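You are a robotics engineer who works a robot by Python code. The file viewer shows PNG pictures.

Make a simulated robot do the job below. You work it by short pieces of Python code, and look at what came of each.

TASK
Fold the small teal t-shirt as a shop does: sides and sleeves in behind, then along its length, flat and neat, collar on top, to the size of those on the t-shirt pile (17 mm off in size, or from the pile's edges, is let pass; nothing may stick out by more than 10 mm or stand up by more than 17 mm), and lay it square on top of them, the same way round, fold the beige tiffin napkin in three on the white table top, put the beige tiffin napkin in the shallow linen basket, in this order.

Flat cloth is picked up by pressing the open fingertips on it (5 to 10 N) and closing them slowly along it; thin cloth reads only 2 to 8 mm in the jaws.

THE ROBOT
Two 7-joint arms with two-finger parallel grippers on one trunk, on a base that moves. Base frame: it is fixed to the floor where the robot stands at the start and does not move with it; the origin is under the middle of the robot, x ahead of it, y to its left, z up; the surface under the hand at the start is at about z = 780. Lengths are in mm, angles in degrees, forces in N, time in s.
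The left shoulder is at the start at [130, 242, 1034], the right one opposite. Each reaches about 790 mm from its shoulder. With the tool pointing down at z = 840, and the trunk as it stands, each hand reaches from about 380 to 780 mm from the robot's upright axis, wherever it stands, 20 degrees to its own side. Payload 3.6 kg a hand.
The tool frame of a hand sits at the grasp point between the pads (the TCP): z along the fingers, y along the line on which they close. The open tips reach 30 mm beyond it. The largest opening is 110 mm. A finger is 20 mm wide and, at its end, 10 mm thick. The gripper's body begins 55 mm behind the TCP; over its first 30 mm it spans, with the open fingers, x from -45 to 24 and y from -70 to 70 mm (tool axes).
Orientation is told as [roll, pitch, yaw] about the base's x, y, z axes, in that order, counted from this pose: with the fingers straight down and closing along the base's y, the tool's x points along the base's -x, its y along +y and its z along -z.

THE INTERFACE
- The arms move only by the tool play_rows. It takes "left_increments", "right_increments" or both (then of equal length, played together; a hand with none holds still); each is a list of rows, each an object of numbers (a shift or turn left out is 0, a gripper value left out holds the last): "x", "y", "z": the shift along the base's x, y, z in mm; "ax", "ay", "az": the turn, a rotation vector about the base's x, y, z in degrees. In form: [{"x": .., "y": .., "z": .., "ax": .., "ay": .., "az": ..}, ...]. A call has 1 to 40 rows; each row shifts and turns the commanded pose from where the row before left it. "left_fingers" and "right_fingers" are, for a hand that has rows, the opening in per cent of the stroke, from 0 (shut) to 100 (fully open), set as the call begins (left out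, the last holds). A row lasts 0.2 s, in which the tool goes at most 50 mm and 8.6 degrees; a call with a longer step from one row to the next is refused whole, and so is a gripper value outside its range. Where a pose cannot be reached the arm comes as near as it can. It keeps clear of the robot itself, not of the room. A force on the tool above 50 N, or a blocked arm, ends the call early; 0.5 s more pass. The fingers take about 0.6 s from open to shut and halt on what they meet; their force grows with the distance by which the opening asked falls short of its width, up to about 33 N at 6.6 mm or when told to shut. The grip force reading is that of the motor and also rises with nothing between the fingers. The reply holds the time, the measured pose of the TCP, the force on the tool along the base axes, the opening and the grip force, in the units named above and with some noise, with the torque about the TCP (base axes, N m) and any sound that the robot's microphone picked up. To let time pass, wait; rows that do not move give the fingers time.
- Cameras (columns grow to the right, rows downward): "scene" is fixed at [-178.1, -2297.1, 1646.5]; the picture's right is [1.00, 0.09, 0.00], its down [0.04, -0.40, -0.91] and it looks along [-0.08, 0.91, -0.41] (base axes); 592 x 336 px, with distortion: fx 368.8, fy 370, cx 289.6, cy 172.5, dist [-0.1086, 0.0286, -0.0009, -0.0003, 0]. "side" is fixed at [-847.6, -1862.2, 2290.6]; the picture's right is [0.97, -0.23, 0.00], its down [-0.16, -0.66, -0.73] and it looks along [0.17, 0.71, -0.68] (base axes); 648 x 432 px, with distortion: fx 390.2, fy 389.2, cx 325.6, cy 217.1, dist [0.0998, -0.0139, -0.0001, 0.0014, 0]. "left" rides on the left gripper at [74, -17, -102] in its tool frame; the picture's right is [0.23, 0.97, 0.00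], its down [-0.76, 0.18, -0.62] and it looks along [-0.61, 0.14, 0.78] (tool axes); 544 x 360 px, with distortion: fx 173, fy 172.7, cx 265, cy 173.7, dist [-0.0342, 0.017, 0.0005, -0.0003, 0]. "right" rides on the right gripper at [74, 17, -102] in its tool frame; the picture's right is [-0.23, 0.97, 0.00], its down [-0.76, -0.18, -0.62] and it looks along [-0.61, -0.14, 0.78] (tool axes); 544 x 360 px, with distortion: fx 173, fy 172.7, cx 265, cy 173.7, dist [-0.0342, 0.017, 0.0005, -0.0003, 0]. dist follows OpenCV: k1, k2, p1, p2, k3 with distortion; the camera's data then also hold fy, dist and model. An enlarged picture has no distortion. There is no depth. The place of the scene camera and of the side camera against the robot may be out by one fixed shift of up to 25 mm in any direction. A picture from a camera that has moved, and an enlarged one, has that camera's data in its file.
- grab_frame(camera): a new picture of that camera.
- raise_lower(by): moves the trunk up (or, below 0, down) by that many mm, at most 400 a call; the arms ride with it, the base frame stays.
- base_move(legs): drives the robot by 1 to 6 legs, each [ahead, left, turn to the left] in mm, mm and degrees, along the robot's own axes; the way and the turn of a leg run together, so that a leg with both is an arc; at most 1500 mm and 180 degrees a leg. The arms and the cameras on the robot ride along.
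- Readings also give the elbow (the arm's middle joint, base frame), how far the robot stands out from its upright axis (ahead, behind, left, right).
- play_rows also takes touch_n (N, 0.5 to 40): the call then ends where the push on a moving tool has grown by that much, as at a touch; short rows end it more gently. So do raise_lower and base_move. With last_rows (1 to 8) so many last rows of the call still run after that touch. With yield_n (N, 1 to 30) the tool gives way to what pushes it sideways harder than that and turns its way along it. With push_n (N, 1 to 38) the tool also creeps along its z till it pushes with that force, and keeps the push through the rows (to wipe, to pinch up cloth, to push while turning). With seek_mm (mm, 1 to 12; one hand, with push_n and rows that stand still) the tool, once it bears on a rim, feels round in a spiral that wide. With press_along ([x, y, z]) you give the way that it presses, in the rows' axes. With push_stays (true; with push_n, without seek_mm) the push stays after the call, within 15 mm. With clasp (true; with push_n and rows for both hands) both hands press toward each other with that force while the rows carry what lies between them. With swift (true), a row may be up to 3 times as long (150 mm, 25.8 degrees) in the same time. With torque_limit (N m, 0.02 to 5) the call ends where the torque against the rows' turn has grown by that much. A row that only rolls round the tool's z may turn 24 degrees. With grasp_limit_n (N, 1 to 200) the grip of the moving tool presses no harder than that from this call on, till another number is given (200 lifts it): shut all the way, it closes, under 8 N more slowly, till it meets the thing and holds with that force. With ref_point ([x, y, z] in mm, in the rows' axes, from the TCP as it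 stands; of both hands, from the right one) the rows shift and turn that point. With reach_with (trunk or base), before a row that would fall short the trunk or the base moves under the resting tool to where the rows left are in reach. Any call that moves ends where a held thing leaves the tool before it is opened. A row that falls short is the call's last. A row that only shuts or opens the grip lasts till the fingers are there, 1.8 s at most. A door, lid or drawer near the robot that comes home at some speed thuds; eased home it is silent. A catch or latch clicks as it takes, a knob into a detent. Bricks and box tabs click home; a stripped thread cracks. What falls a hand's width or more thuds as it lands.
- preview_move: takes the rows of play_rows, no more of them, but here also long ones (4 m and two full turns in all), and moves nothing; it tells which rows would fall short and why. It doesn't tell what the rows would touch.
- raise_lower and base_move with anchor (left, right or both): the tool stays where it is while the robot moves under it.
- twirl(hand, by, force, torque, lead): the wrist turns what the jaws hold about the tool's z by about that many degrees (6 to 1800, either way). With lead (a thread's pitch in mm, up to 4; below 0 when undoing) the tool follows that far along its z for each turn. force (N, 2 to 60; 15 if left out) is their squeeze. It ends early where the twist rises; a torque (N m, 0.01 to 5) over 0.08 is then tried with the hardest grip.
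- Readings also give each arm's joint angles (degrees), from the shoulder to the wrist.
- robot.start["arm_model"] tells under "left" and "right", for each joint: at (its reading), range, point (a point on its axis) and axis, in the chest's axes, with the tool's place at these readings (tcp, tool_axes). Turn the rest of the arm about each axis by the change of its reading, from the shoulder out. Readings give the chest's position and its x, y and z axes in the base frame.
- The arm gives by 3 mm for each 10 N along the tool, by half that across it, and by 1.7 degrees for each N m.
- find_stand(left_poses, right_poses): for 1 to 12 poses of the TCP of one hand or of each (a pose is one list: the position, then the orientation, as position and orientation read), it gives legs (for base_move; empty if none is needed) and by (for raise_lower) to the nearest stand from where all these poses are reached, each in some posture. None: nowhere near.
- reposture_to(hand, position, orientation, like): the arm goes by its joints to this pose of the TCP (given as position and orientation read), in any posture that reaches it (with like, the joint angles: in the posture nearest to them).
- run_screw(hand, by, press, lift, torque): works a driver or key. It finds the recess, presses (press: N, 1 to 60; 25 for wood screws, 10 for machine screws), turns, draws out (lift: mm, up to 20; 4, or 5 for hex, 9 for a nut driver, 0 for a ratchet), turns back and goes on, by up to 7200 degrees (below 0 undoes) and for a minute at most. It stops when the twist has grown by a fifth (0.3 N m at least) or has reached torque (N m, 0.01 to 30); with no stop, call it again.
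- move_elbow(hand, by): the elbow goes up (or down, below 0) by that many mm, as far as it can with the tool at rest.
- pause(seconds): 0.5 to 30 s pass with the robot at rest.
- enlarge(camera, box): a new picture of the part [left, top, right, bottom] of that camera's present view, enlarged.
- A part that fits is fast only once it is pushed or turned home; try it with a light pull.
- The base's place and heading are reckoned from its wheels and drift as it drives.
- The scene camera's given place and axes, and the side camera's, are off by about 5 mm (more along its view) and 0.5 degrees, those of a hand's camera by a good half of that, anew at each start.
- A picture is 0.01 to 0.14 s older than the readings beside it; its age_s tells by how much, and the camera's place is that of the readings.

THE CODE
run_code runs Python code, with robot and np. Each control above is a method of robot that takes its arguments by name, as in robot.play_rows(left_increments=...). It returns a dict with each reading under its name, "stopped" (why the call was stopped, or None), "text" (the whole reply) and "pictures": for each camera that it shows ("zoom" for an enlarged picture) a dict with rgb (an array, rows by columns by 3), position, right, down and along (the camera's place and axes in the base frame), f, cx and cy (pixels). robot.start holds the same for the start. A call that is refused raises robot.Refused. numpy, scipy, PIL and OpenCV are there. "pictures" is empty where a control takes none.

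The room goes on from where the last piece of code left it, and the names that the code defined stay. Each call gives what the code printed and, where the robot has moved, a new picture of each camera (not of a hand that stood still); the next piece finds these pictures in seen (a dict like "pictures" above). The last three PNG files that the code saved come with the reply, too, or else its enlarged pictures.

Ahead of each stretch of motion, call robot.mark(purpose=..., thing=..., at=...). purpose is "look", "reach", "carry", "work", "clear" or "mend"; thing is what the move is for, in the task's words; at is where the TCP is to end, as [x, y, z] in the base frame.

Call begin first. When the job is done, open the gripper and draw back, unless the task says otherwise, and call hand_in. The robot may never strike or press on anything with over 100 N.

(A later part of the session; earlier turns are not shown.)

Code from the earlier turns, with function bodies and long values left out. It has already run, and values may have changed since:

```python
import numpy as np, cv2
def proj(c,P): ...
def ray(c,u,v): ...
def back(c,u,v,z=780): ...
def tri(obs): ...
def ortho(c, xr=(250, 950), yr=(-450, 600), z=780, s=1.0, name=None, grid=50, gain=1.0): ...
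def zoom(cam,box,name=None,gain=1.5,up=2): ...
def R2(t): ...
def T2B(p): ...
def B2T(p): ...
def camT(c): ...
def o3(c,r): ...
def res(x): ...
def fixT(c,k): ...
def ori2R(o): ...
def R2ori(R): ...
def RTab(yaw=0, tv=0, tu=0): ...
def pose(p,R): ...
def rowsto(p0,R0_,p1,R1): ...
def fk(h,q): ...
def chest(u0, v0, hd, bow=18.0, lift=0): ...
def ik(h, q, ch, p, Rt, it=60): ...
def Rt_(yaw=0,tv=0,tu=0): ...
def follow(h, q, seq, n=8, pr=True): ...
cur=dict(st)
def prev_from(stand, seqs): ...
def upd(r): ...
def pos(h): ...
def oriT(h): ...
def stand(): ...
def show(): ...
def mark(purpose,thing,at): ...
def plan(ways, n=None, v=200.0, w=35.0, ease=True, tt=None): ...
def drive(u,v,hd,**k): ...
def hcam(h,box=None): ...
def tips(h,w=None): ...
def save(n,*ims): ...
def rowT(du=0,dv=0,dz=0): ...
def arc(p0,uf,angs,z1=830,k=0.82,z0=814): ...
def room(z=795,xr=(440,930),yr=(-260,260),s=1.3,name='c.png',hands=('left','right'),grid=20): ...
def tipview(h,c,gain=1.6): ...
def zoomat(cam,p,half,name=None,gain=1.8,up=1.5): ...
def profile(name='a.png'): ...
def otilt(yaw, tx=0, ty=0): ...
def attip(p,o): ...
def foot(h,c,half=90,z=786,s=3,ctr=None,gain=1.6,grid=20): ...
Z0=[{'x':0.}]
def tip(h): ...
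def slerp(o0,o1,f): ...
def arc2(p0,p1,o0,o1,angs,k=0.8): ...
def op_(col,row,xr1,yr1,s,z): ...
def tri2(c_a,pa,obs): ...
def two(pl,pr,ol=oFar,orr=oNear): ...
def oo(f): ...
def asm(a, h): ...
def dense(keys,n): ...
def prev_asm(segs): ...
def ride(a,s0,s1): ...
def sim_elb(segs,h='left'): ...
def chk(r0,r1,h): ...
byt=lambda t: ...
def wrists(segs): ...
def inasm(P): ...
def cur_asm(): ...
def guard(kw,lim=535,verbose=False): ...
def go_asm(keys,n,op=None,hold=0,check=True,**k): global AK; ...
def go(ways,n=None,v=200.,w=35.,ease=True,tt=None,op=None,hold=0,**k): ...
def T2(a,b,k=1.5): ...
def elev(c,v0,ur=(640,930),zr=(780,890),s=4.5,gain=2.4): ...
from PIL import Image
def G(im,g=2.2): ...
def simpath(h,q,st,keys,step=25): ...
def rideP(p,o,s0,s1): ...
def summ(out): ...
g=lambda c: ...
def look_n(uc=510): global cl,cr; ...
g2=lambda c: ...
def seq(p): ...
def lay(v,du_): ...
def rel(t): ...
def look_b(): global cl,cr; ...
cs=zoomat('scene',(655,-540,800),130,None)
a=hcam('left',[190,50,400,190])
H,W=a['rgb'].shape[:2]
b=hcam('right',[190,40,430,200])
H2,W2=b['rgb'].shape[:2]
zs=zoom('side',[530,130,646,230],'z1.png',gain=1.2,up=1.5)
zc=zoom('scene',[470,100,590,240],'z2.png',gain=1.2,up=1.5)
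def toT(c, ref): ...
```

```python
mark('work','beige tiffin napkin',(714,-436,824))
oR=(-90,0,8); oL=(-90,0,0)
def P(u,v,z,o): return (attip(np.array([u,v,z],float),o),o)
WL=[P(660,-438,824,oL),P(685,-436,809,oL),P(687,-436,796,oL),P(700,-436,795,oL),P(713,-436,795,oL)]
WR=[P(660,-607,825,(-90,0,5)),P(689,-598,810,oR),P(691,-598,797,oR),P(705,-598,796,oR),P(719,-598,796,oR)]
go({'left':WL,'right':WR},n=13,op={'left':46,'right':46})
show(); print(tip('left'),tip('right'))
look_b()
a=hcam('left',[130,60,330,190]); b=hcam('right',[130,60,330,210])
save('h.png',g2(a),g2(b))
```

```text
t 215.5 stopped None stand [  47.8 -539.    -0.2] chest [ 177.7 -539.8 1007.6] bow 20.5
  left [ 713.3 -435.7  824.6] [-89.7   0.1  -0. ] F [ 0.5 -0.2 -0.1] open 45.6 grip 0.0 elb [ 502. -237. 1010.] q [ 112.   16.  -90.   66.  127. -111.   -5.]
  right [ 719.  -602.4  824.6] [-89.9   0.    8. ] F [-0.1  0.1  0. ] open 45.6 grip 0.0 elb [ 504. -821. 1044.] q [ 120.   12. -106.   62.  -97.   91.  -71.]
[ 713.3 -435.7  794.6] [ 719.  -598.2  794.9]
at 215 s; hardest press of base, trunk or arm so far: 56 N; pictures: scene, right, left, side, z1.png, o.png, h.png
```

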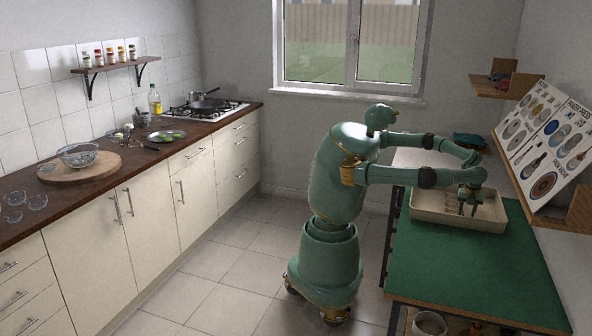

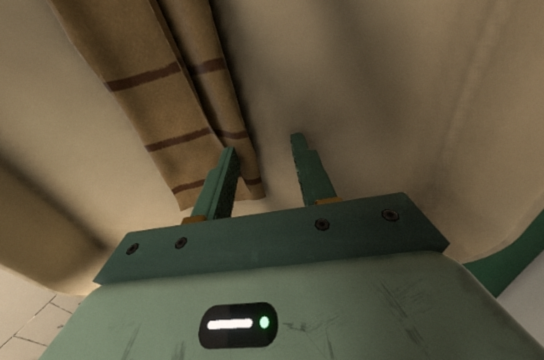

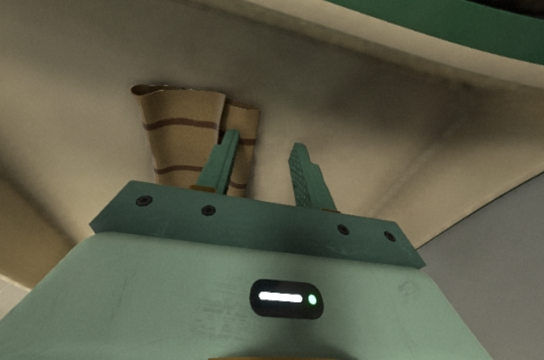

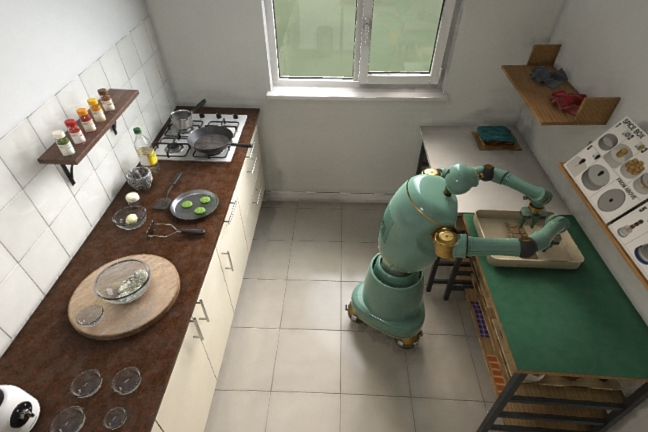

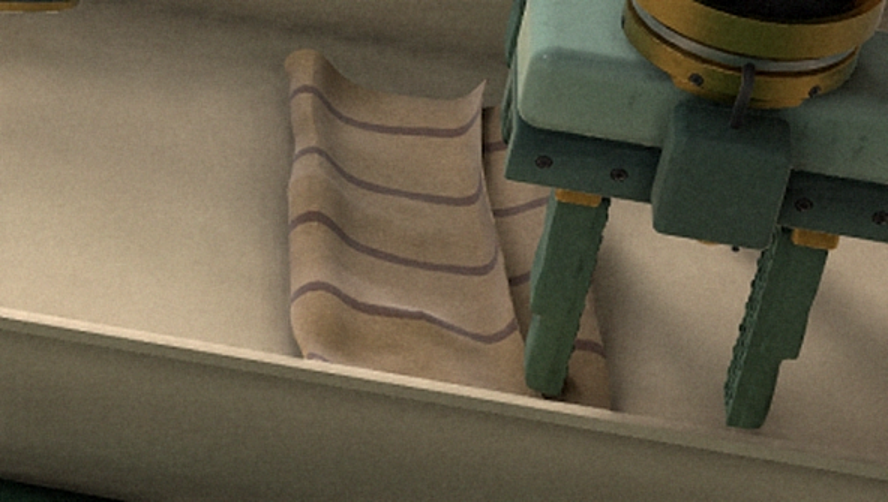

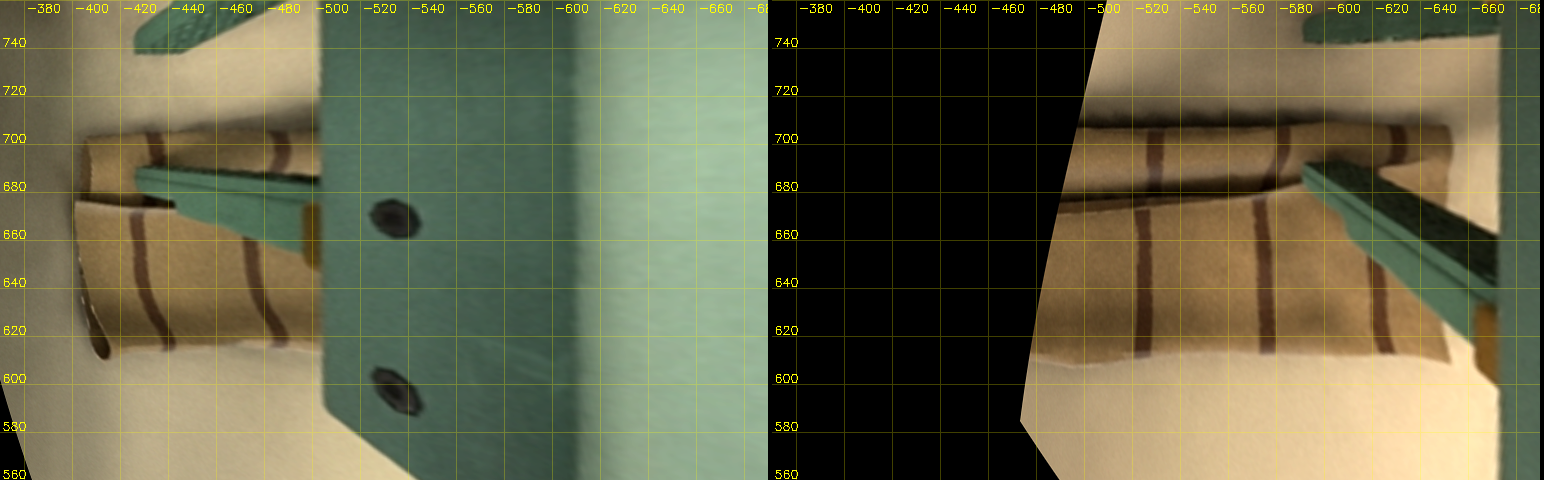

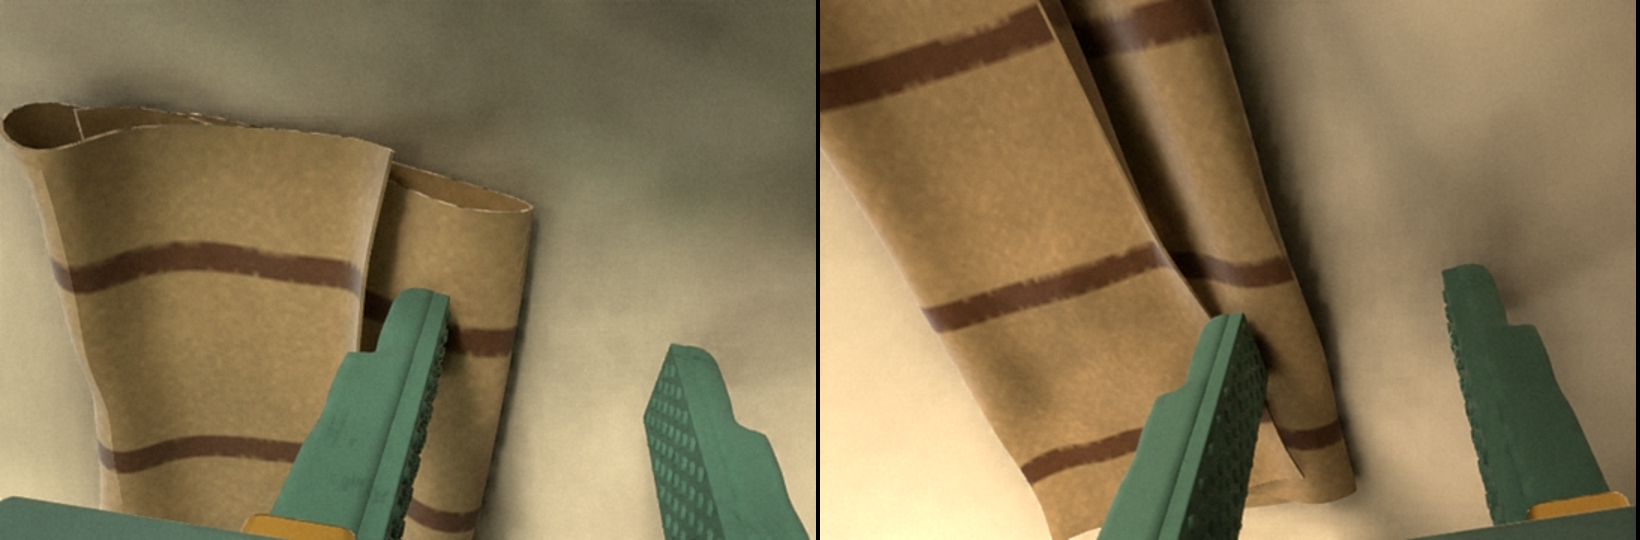

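```python
mark('work','beige tiffin napkin',(713,-436,814))
rows=[rowT(0,0,-3)]*2+Z0*6
r=upd(robot.play_rows(left_increments=rows,right_increments=rows,push_n=6)); show()
print(tips('left')[0][:,2],tips('right')[0][:,2])
a=hcam('left',[130,60,330,190]); b=hcam('right',[130,60,330,210])
save('h.png',g2(a),g2(b))
zoomat('scene',(655,-540,800),130,'z1.png',gain=1.2)
```

```text
t 217.3 stopped None stand [  47.8 -539.    -0.2] chest [ 176.7 -539.7 1007.8] bow 20.5
  left [ 713.3 -436.1  816.9] [-89.8   0.2  -0. ] F [-0.   0.1  5.7] open 45.6 grip 0.7 elb [ 502. -239. 1005.] q [ 111.   16.  -90.   65.  126. -110.   -5.]
  right [ 718.9 -602.4  819.8] [-90.   0.   8.] F [0.1 0.4 6.9] open 45.6 grip 0.0 elb [ 504. -820. 1041.] q [ 119.   12. -106.   62.  -97.   91.  -71.]
[787. 787. 787. 787.] [788.7 791.5 791.5 788.7]
at 217 s; hardest press of base, trunk or arm so far: 56 N; pictures: scene, right, left, side, h.png, z1.png
```

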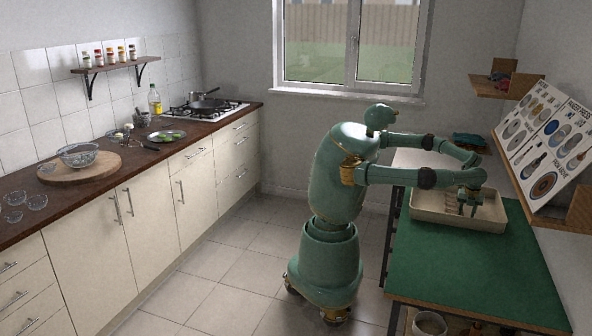

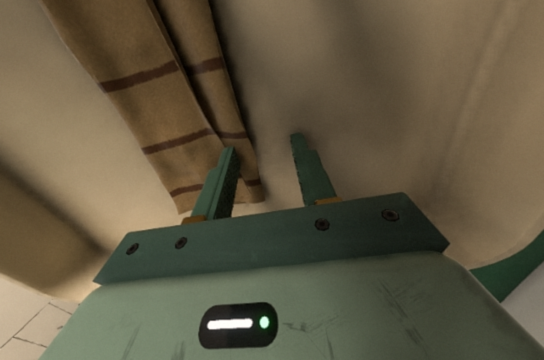

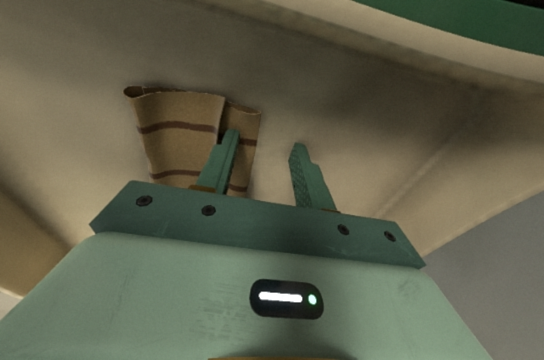

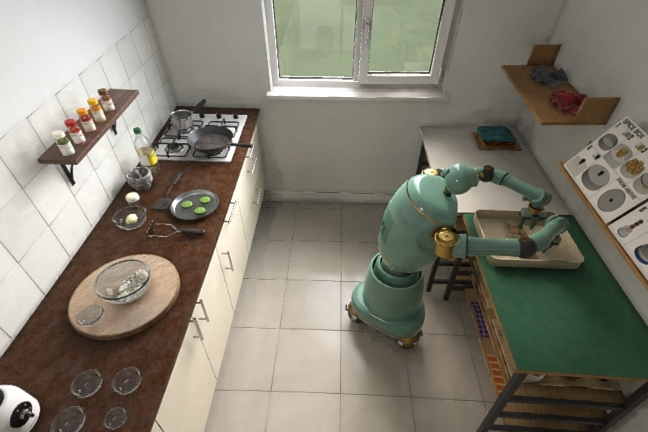

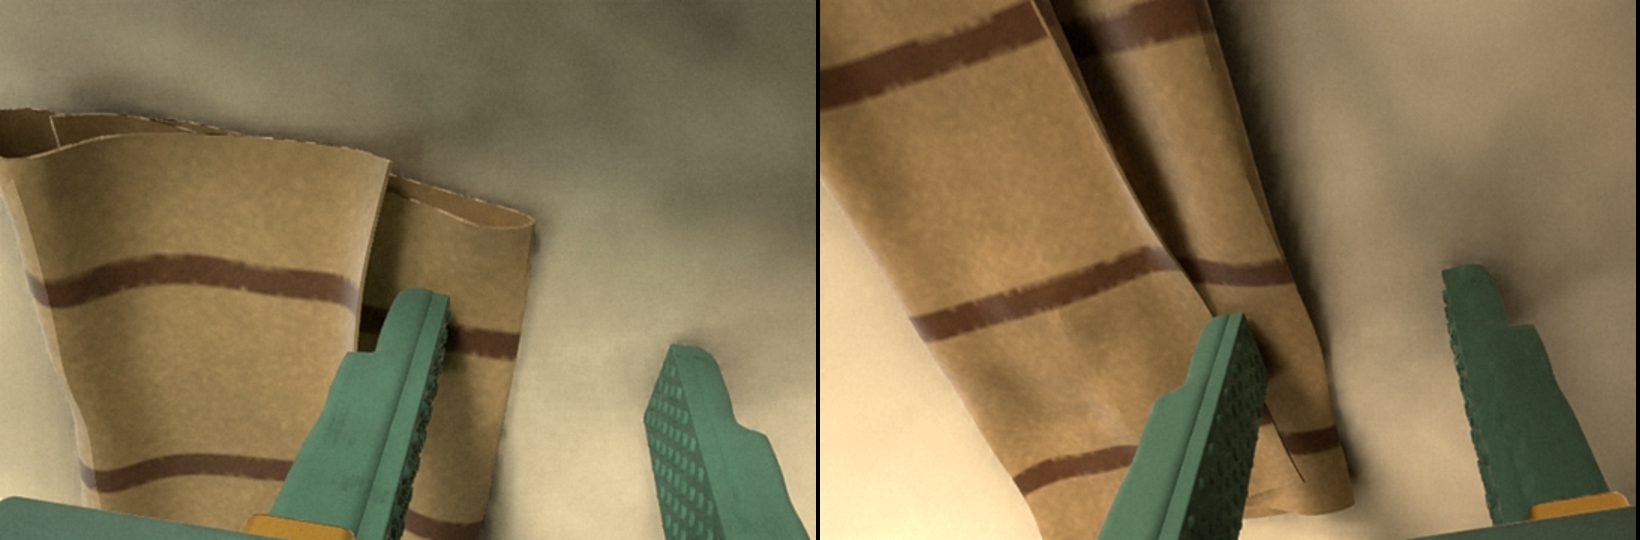

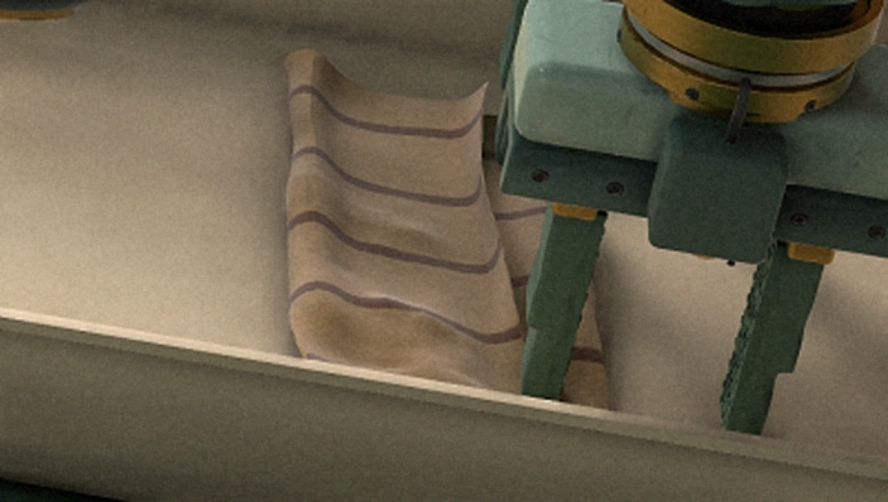

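```python
oL=(-90,0,-9)
mark('mend','beige tiffin napkin',attip(np.array([675,-458,794.5]),oL))
WL=[P(712,-437,806,(-90,0,-1)),P(690,-452,816,(-90,0,-6)),P(675,-458,809,oL),P(675,-458,794.5,oL)]
go({'left':WL},n=9,op={'left':22},hold=1)
show(); print(tips('left'))
a=hcam('left',[170,70,350,190]); save('h.png',g2(a))
zoomat('scene',(655,-480,800),110,'z1.png',gain=1.2)
```

```text
t 219.4 stopped None stand [  47.8 -539.    -0.2] chest [ 177.  -539.7 1007.7] bow 20.5
  left [ 674.9 -453.8  822.4] [-89.8  -0.   -9.1] F [ 0.3 -0.2 -0.2] open 22.5 grip 0.1 elb [ 492. -199.  997.] q [ 109.   24.  -86.   81.  125. -103.   -1.]
  right [ 719.1 -602.3  819.7] [-90.    0.2   8. ] F [-0.7 -0.2  6.8] open 45.6 grip 0.1 elb [ 505. -820. 1041.] q [ 119.   12. -106.   62.  -97.   91.  -71.]
[array([[ 663.7, -468.5,  794.4],
       [ 663.7, -448.8,  791.2],
       [ 653.7, -448.8,  791.2],
       [ 653.7, -468.5,  794.4]]), array([[ 686.2, -468.4,  794.4],
       [ 686.2, -448.7,  791.2],
       [ 696.2, -448.6,  791.2],
       [ 696.2, -468.4,  794.4]])]
at 219 s; hardest press of base, trunk or arm so far: 56 N; pictures: scene, left, side, h.png, z1.png
```

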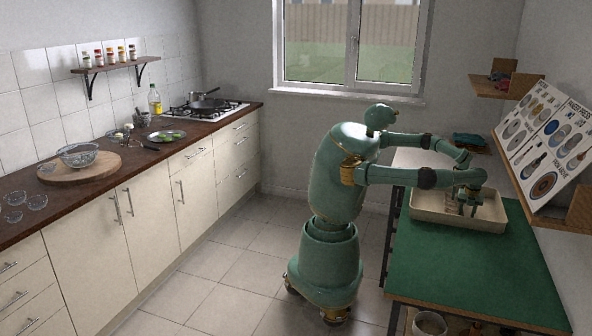

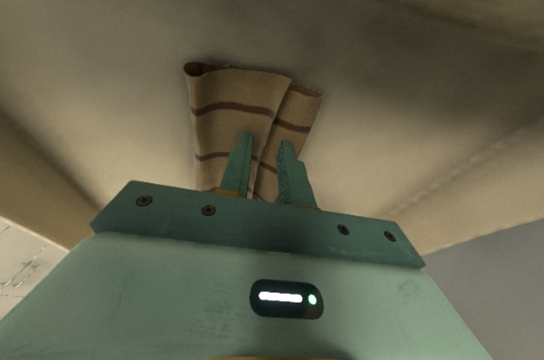

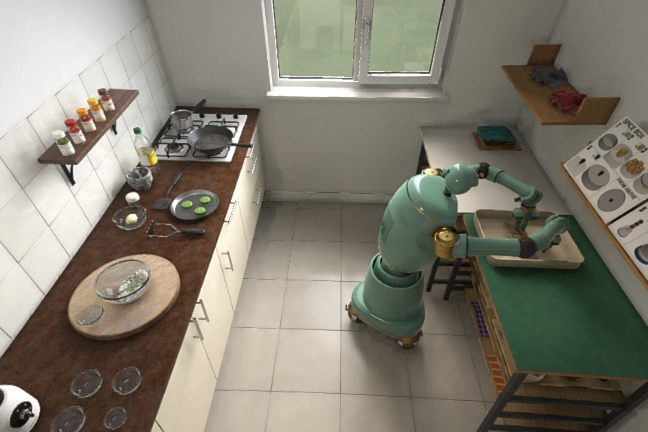

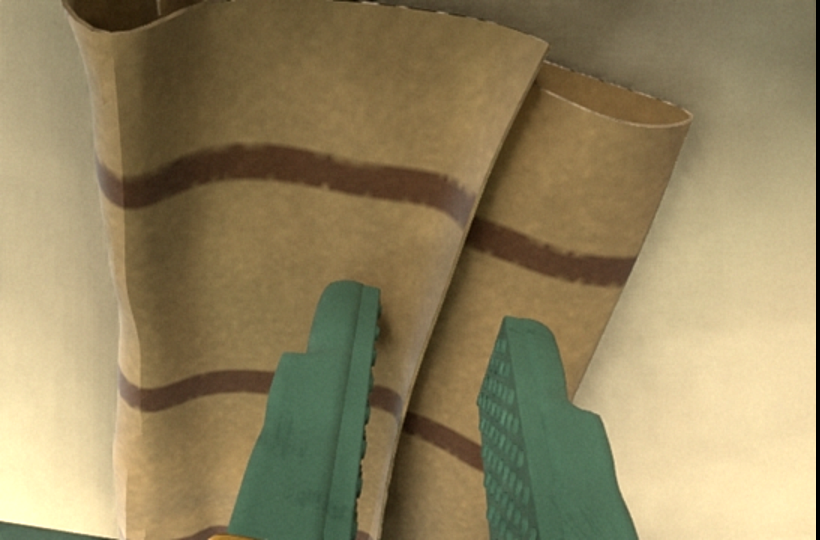

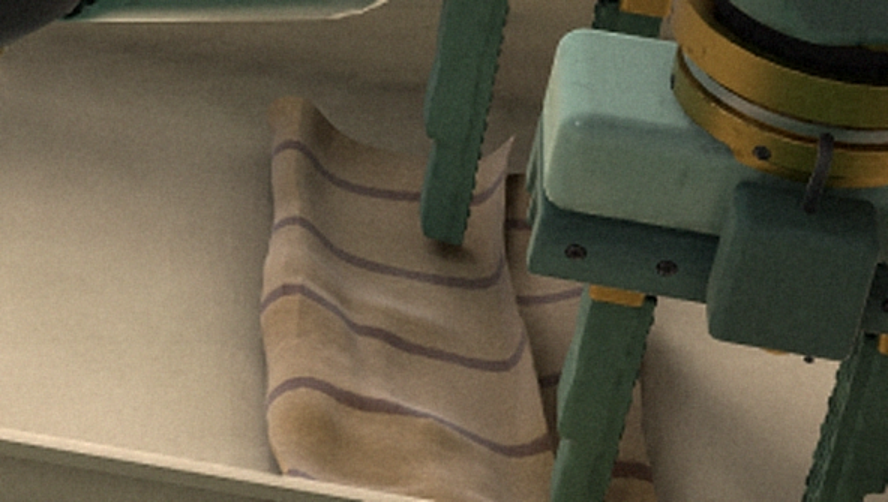

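```python
mark('mend','beige tiffin napkin',pos('left')+[17,0,4])
r=upd(robot.play_rows(left_increments=[rowT(-1.5,0,-0.8)]+Z0*6,left_fingers=0,grasp_limit_n=18)); show()
a=hcam('left',[170,70,350,190]); im1=g2(a)
if cur['left_opening']<6:
    r=upd(robot.play_rows(left_increments=[rowT(2,0,2),rowT(4,0,2),rowT(5,0,1),rowT(5,0,0),rowT(2,0,0)])); show()
a=hcam('left',[150,70,350,200]); save('h.png',im1,g2(a))
zoomat('scene',(655,-480,800),110,'z1.png',gain=1.2)
cl=hcam('left'); save('o.png',ortho(cl,xr=(580,740),yr=(-560,-370),z=795,s=3.5,grid=20,gain=1.3))
```

```text
t 221.1 stopped None stand [  47.8 -539.    -0.2] chest [ 176.9 -539.7 1007.8] bow 20.5
  left [ 673.5 -453.3  821. ] [-89.8  -0.   -9.1] F [ 0.2 -0.3  0. ] open 1.8 grip 17.1 elb [ 492. -198.  996.] q [ 109.   24.  -86.   81.  125. -103.   -1.]
  right [ 719.1 -602.3  819.8] [-90.    0.1   8. ] F [-0.5 -0.   7. ] open 45.6 grip 0.2 elb [ 505. -820. 1041.] q [ 119.   12. -106.   62.  -97.   91.  -71.]
t 222.4 stopped None stand [  47.8 -539.    -0.2] chest [ 177.  -539.7 1007.8] bow 20.5
  left [ 691.4 -453.2  826.5] [-89.8  -0.   -9.1] F [ 0.2 -0.5 -0.1] open 1.8 grip 16.7 elb [ 496. -210.  998.] q [ 110.   22.  -86.   75.  126. -104.   -4.]
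  right [ 719.1 -602.3  819.7] [-90.    0.2   8. ] F [-0.6 -0.1  6.9] open 45.6 grip 0.0 elb [ 505. -820. 1041.] q [ 119.   12. -106.   62.  -97.   91.  -71.]
at 223 s; hardest press of base, trunk or arm so far: 56 N; pictures: scene, left, side, h.png, z1.png, o.png
```

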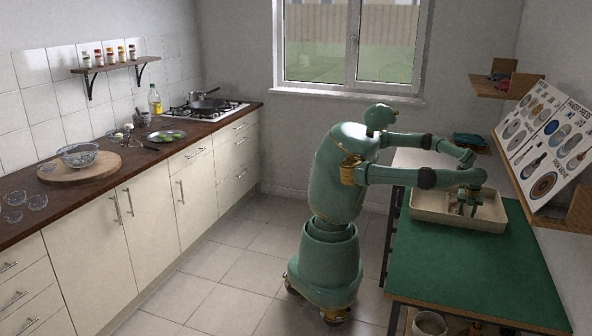

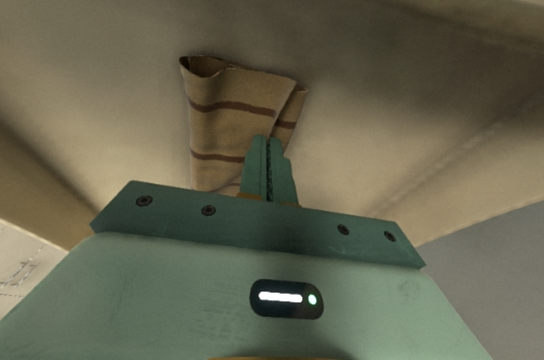

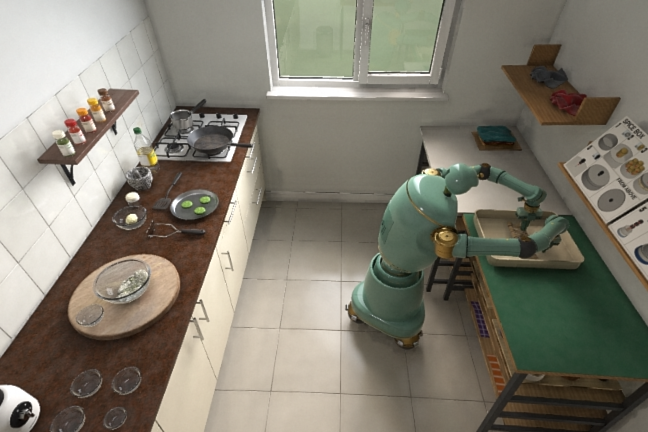

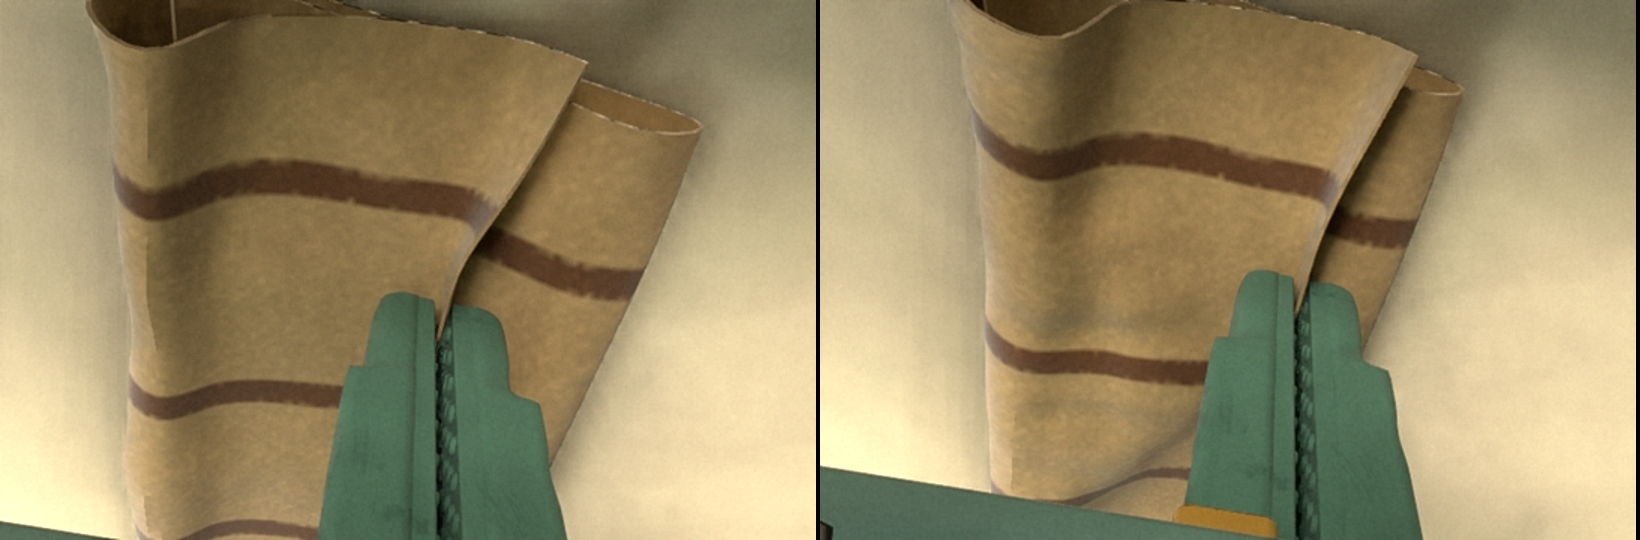

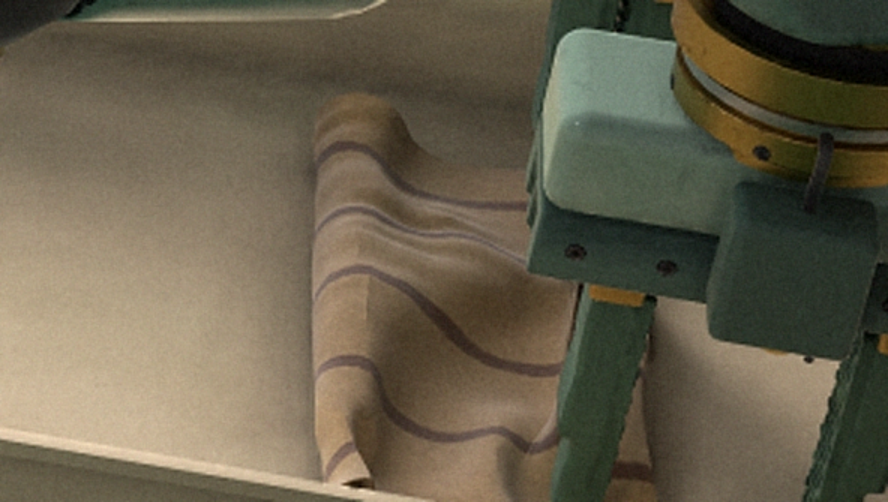

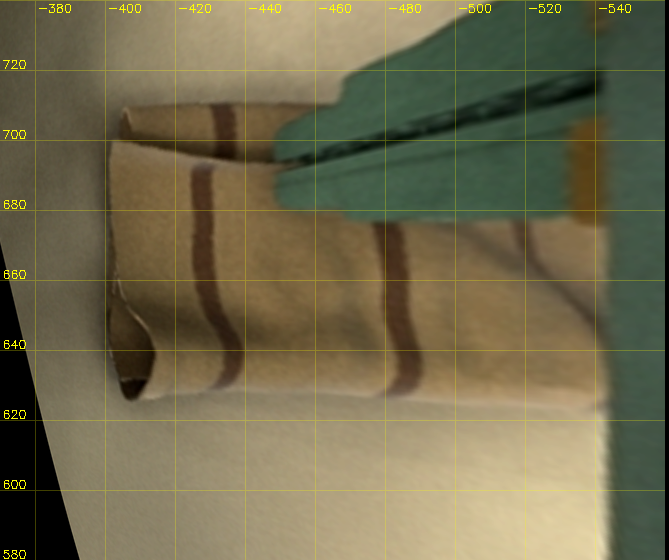

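```python
pl,pr=pos('left'),pos('right')
mark('clear','beige tiffin napkin',(650,-445,885))
go({'left':[(pl+[2,0,0],oL),(pl+[6,0,1],oL),(pl+[5,0,18],oL),((655,-440,880),(-90,0,-3))],
    'right':[(pr+[0,0,10],oR),(pr+[-2,0,20],oR),(pr+[-14,-3,32],oR),((660,-625,882),(-90,0,3))]},n=9,tt=None,op={'left':22})
show()
look_b()
```

```text
t 224.8 stopped None stand [  47.8 -539.    -0.2] chest [ 177.2 -539.7 1007.7] bow 20.5
  left [ 655.1 -441.   879.9] [-90.1   0.   -3.1] F [ 0.4  0.  -0.1] open 21.6 grip 0.1 elb [ 488. -195. 1043.] q [ 119.   24.  -89.   85.  135. -112.    7.]
  right [ 660.4 -625.   879.3] [-90.1  -0.3   3. ] F [0.1 0.4 0.1] open 45.6 grip 0.1 elb [ 483. -865. 1093.] q [ 130.   21. -107.   82.  -99.   97.  -61.]
at 225 s; hardest press of base, trunk or arm so far: 56 N; pictures: scene, right, left, side, z1.png, o.png, h.png
```

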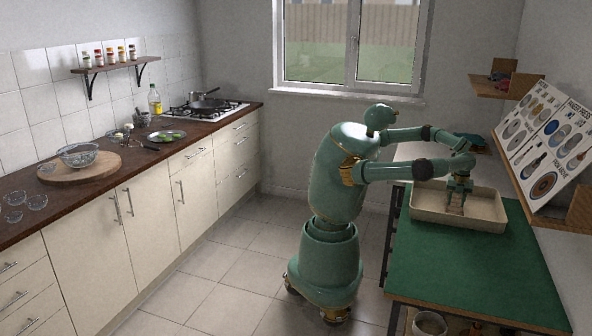

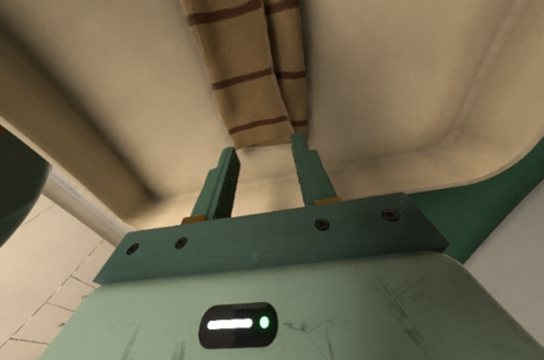

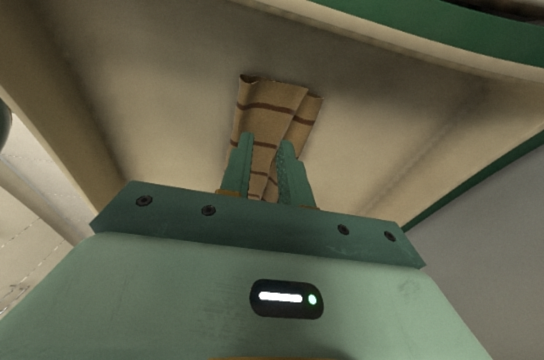

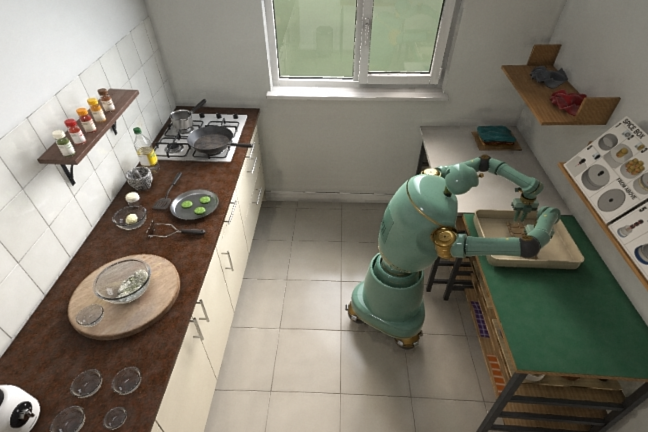

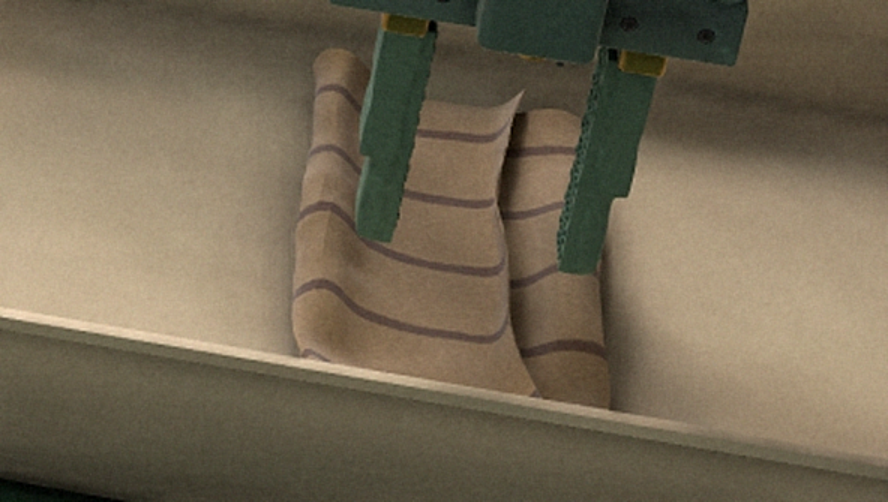

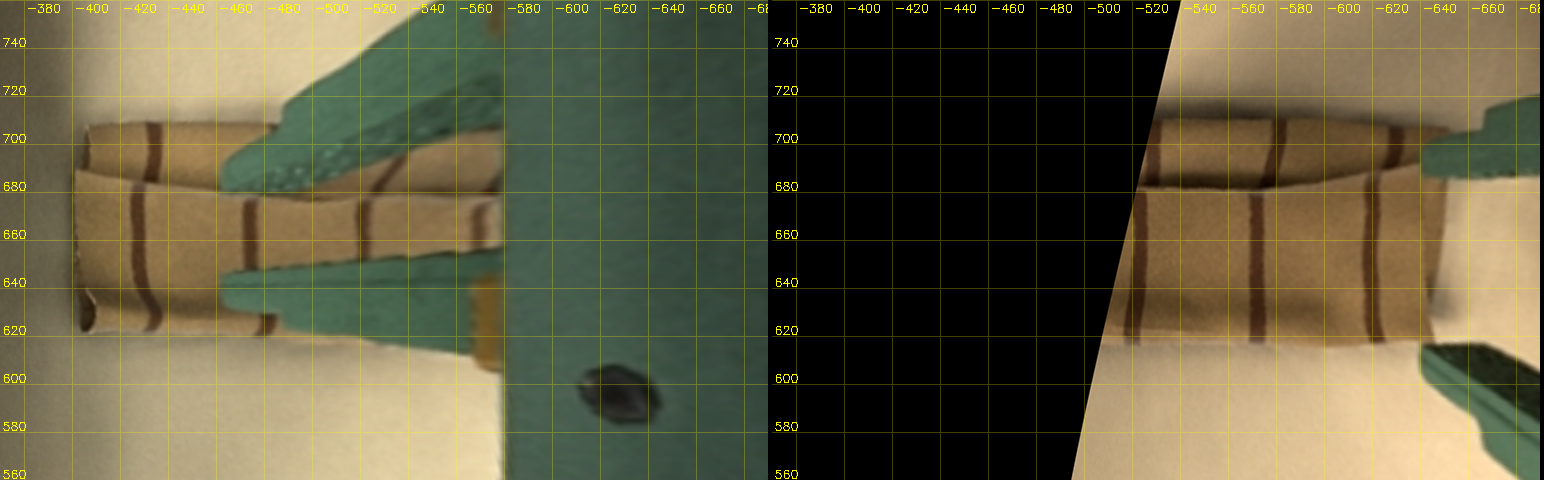

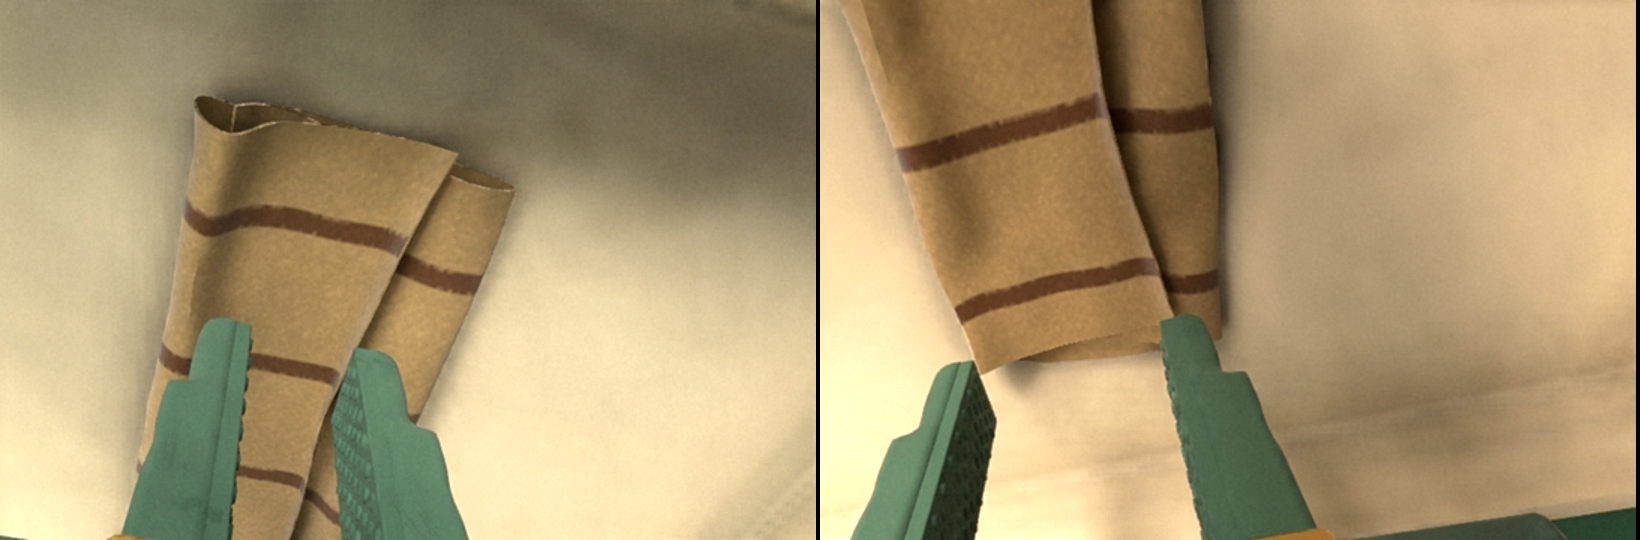

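```python
a=hcam('left',[215,55,335,135]); 
cs=zoomat('scene',(655,-420,795),60,'z1.png',gain=1.3)
ss=zoomat('side',(655,-530,795),170,'z2.png',gain=1.2)
save('h.png',np.clip(np.array(Image.fromarray(a['rgb']).resize((1088,int(1088*a['rgb'].shape[0]/a['rgb'].shape[1]))))*1.3,0,255).astype(np.uint8))
print(a['rgb'].shape,a['position'])
```

```text
(358, 544, 3) [ 639.  -362.8  978. ]
at 225 s; hardest press of base, trunk or arm so far: 56 N; pictures: z1.png, z2.png, h.png
```

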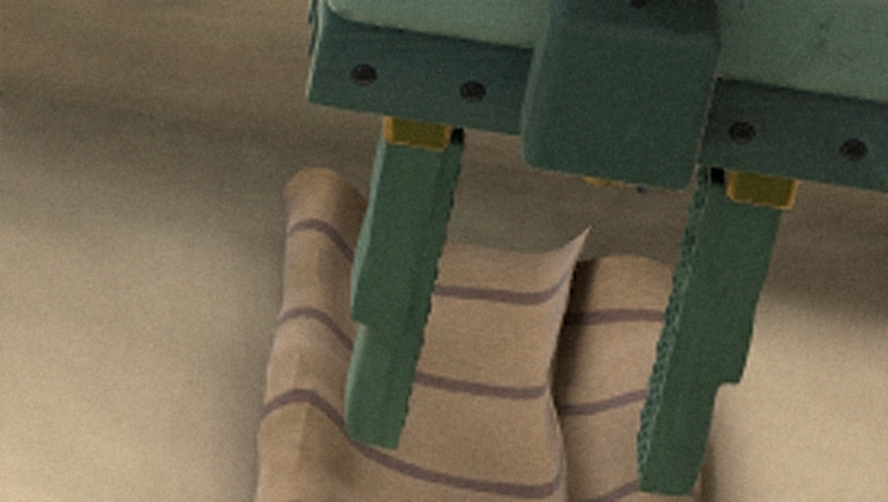

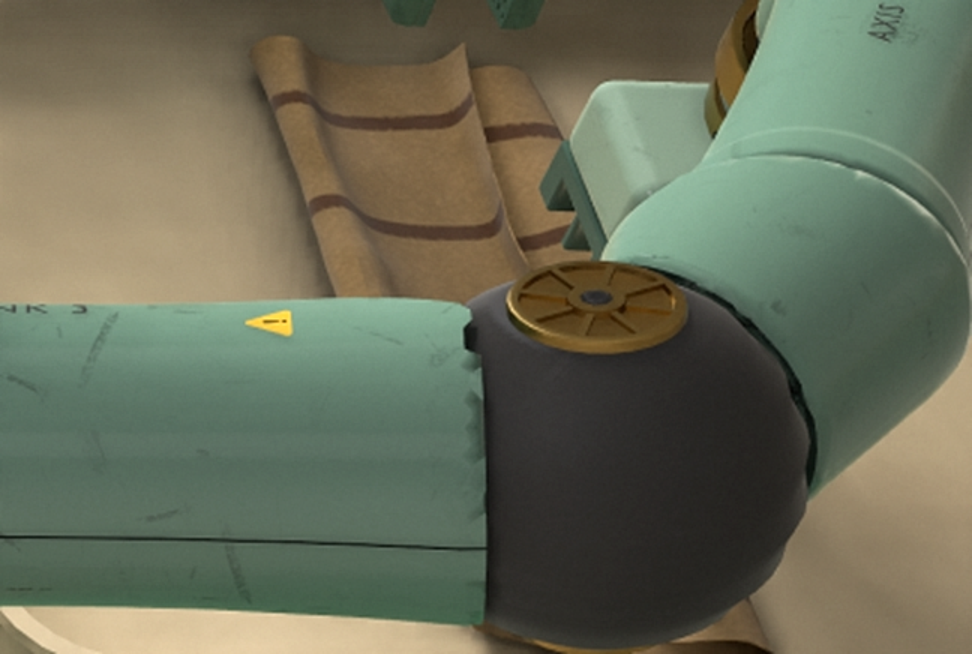

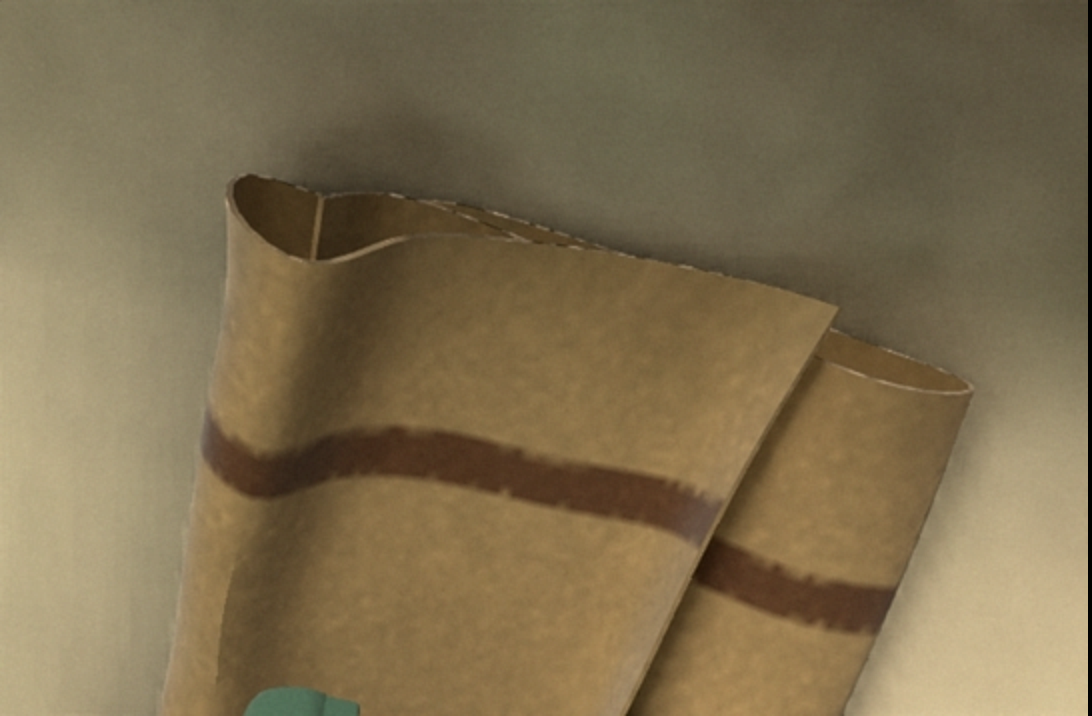

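```python
for nm,p1,p2 in [('loop top',(318,168),(305,260)),('flat mid',(500,250),(640,256)),('corner',(590,227),(837,307)),('far fold top',(635,257),(905,388)),
                 ('stripe loop',(308,222),(262,480)),('stripe flat',(490,294),(560,480))]:
    P_,res=tri([(cs,p1[0]/1.5,p1[1]/1.5),(a,p2[0]/2,p2[1]/2)]); print(nm,P_.round(1),np.round(res,1))
```

```text
loop top [ 626.5 -407.1  806. ] [4.8 4.8]
flat mid [ 666.1 -402.5  790.3] [1.3 1.3]
corner [ 685.7 -400.5  799.5] [2.7 2.7]
far fold top [ 696.4 -407.2  797.1] [3.5 3.5]
stripe loop [ 624.9 -431.9  803.1] [5.2 5.2]
stripe flat [ 663.5 -428.6  790.9] [1.8 1.8]
at 225 s; hardest press of base, trunk or arm so far: 56 N; pictures: none, as the robot has not moved
```

```python
mark('clear','beige tiffin napkin',(545,-405,985))
go({'left':[((620,-430,925),(-90,0,-1)),((545,-405,985),(-90,0,0))],
    'right':[((622,-640,925),(-90,0,1)),((545,-675,985),(-90,0,0))]},n=7,op={'left':110,'right':110})
show()
zoomat('scene',(790,460,830),150,'z1.png',gain=1.9)
zoomat('side',(790,460,830),190,'z2.png',gain=1.9)
zoomat('scene',(655,-535,810),270,'z3.png',gain=1.2)
```

```text
t 226.7 stopped None stand [  47.8 -539.    -0.2] chest [ 177.1 -539.9 1007.7] bow 20.5
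  left [ 544.4 -404.9  984.9] [-90.1  -0.4  -0. ] F [ 0.2 -0.5 -0.3] open 109.8 grip 0.0 elb [ 434. -141. 1129.] q [ 139.   36.  -92.  107.  156. -119.   23.]
  right [ 544.5 -675.   984.8] [-90.1   0.3   0.1] F [ 0.4  0.4 -0.3] open 109.5 grip 0.1 elb [ 419. -935. 1158.] q [ 147.   35. -102.  107.  -94.  110.  -56.]
at 227 s; hardest press of base, trunk or arm so far: 56 N; pictures: scene, right, left, side, z1.png, z2.png, z3.png
```

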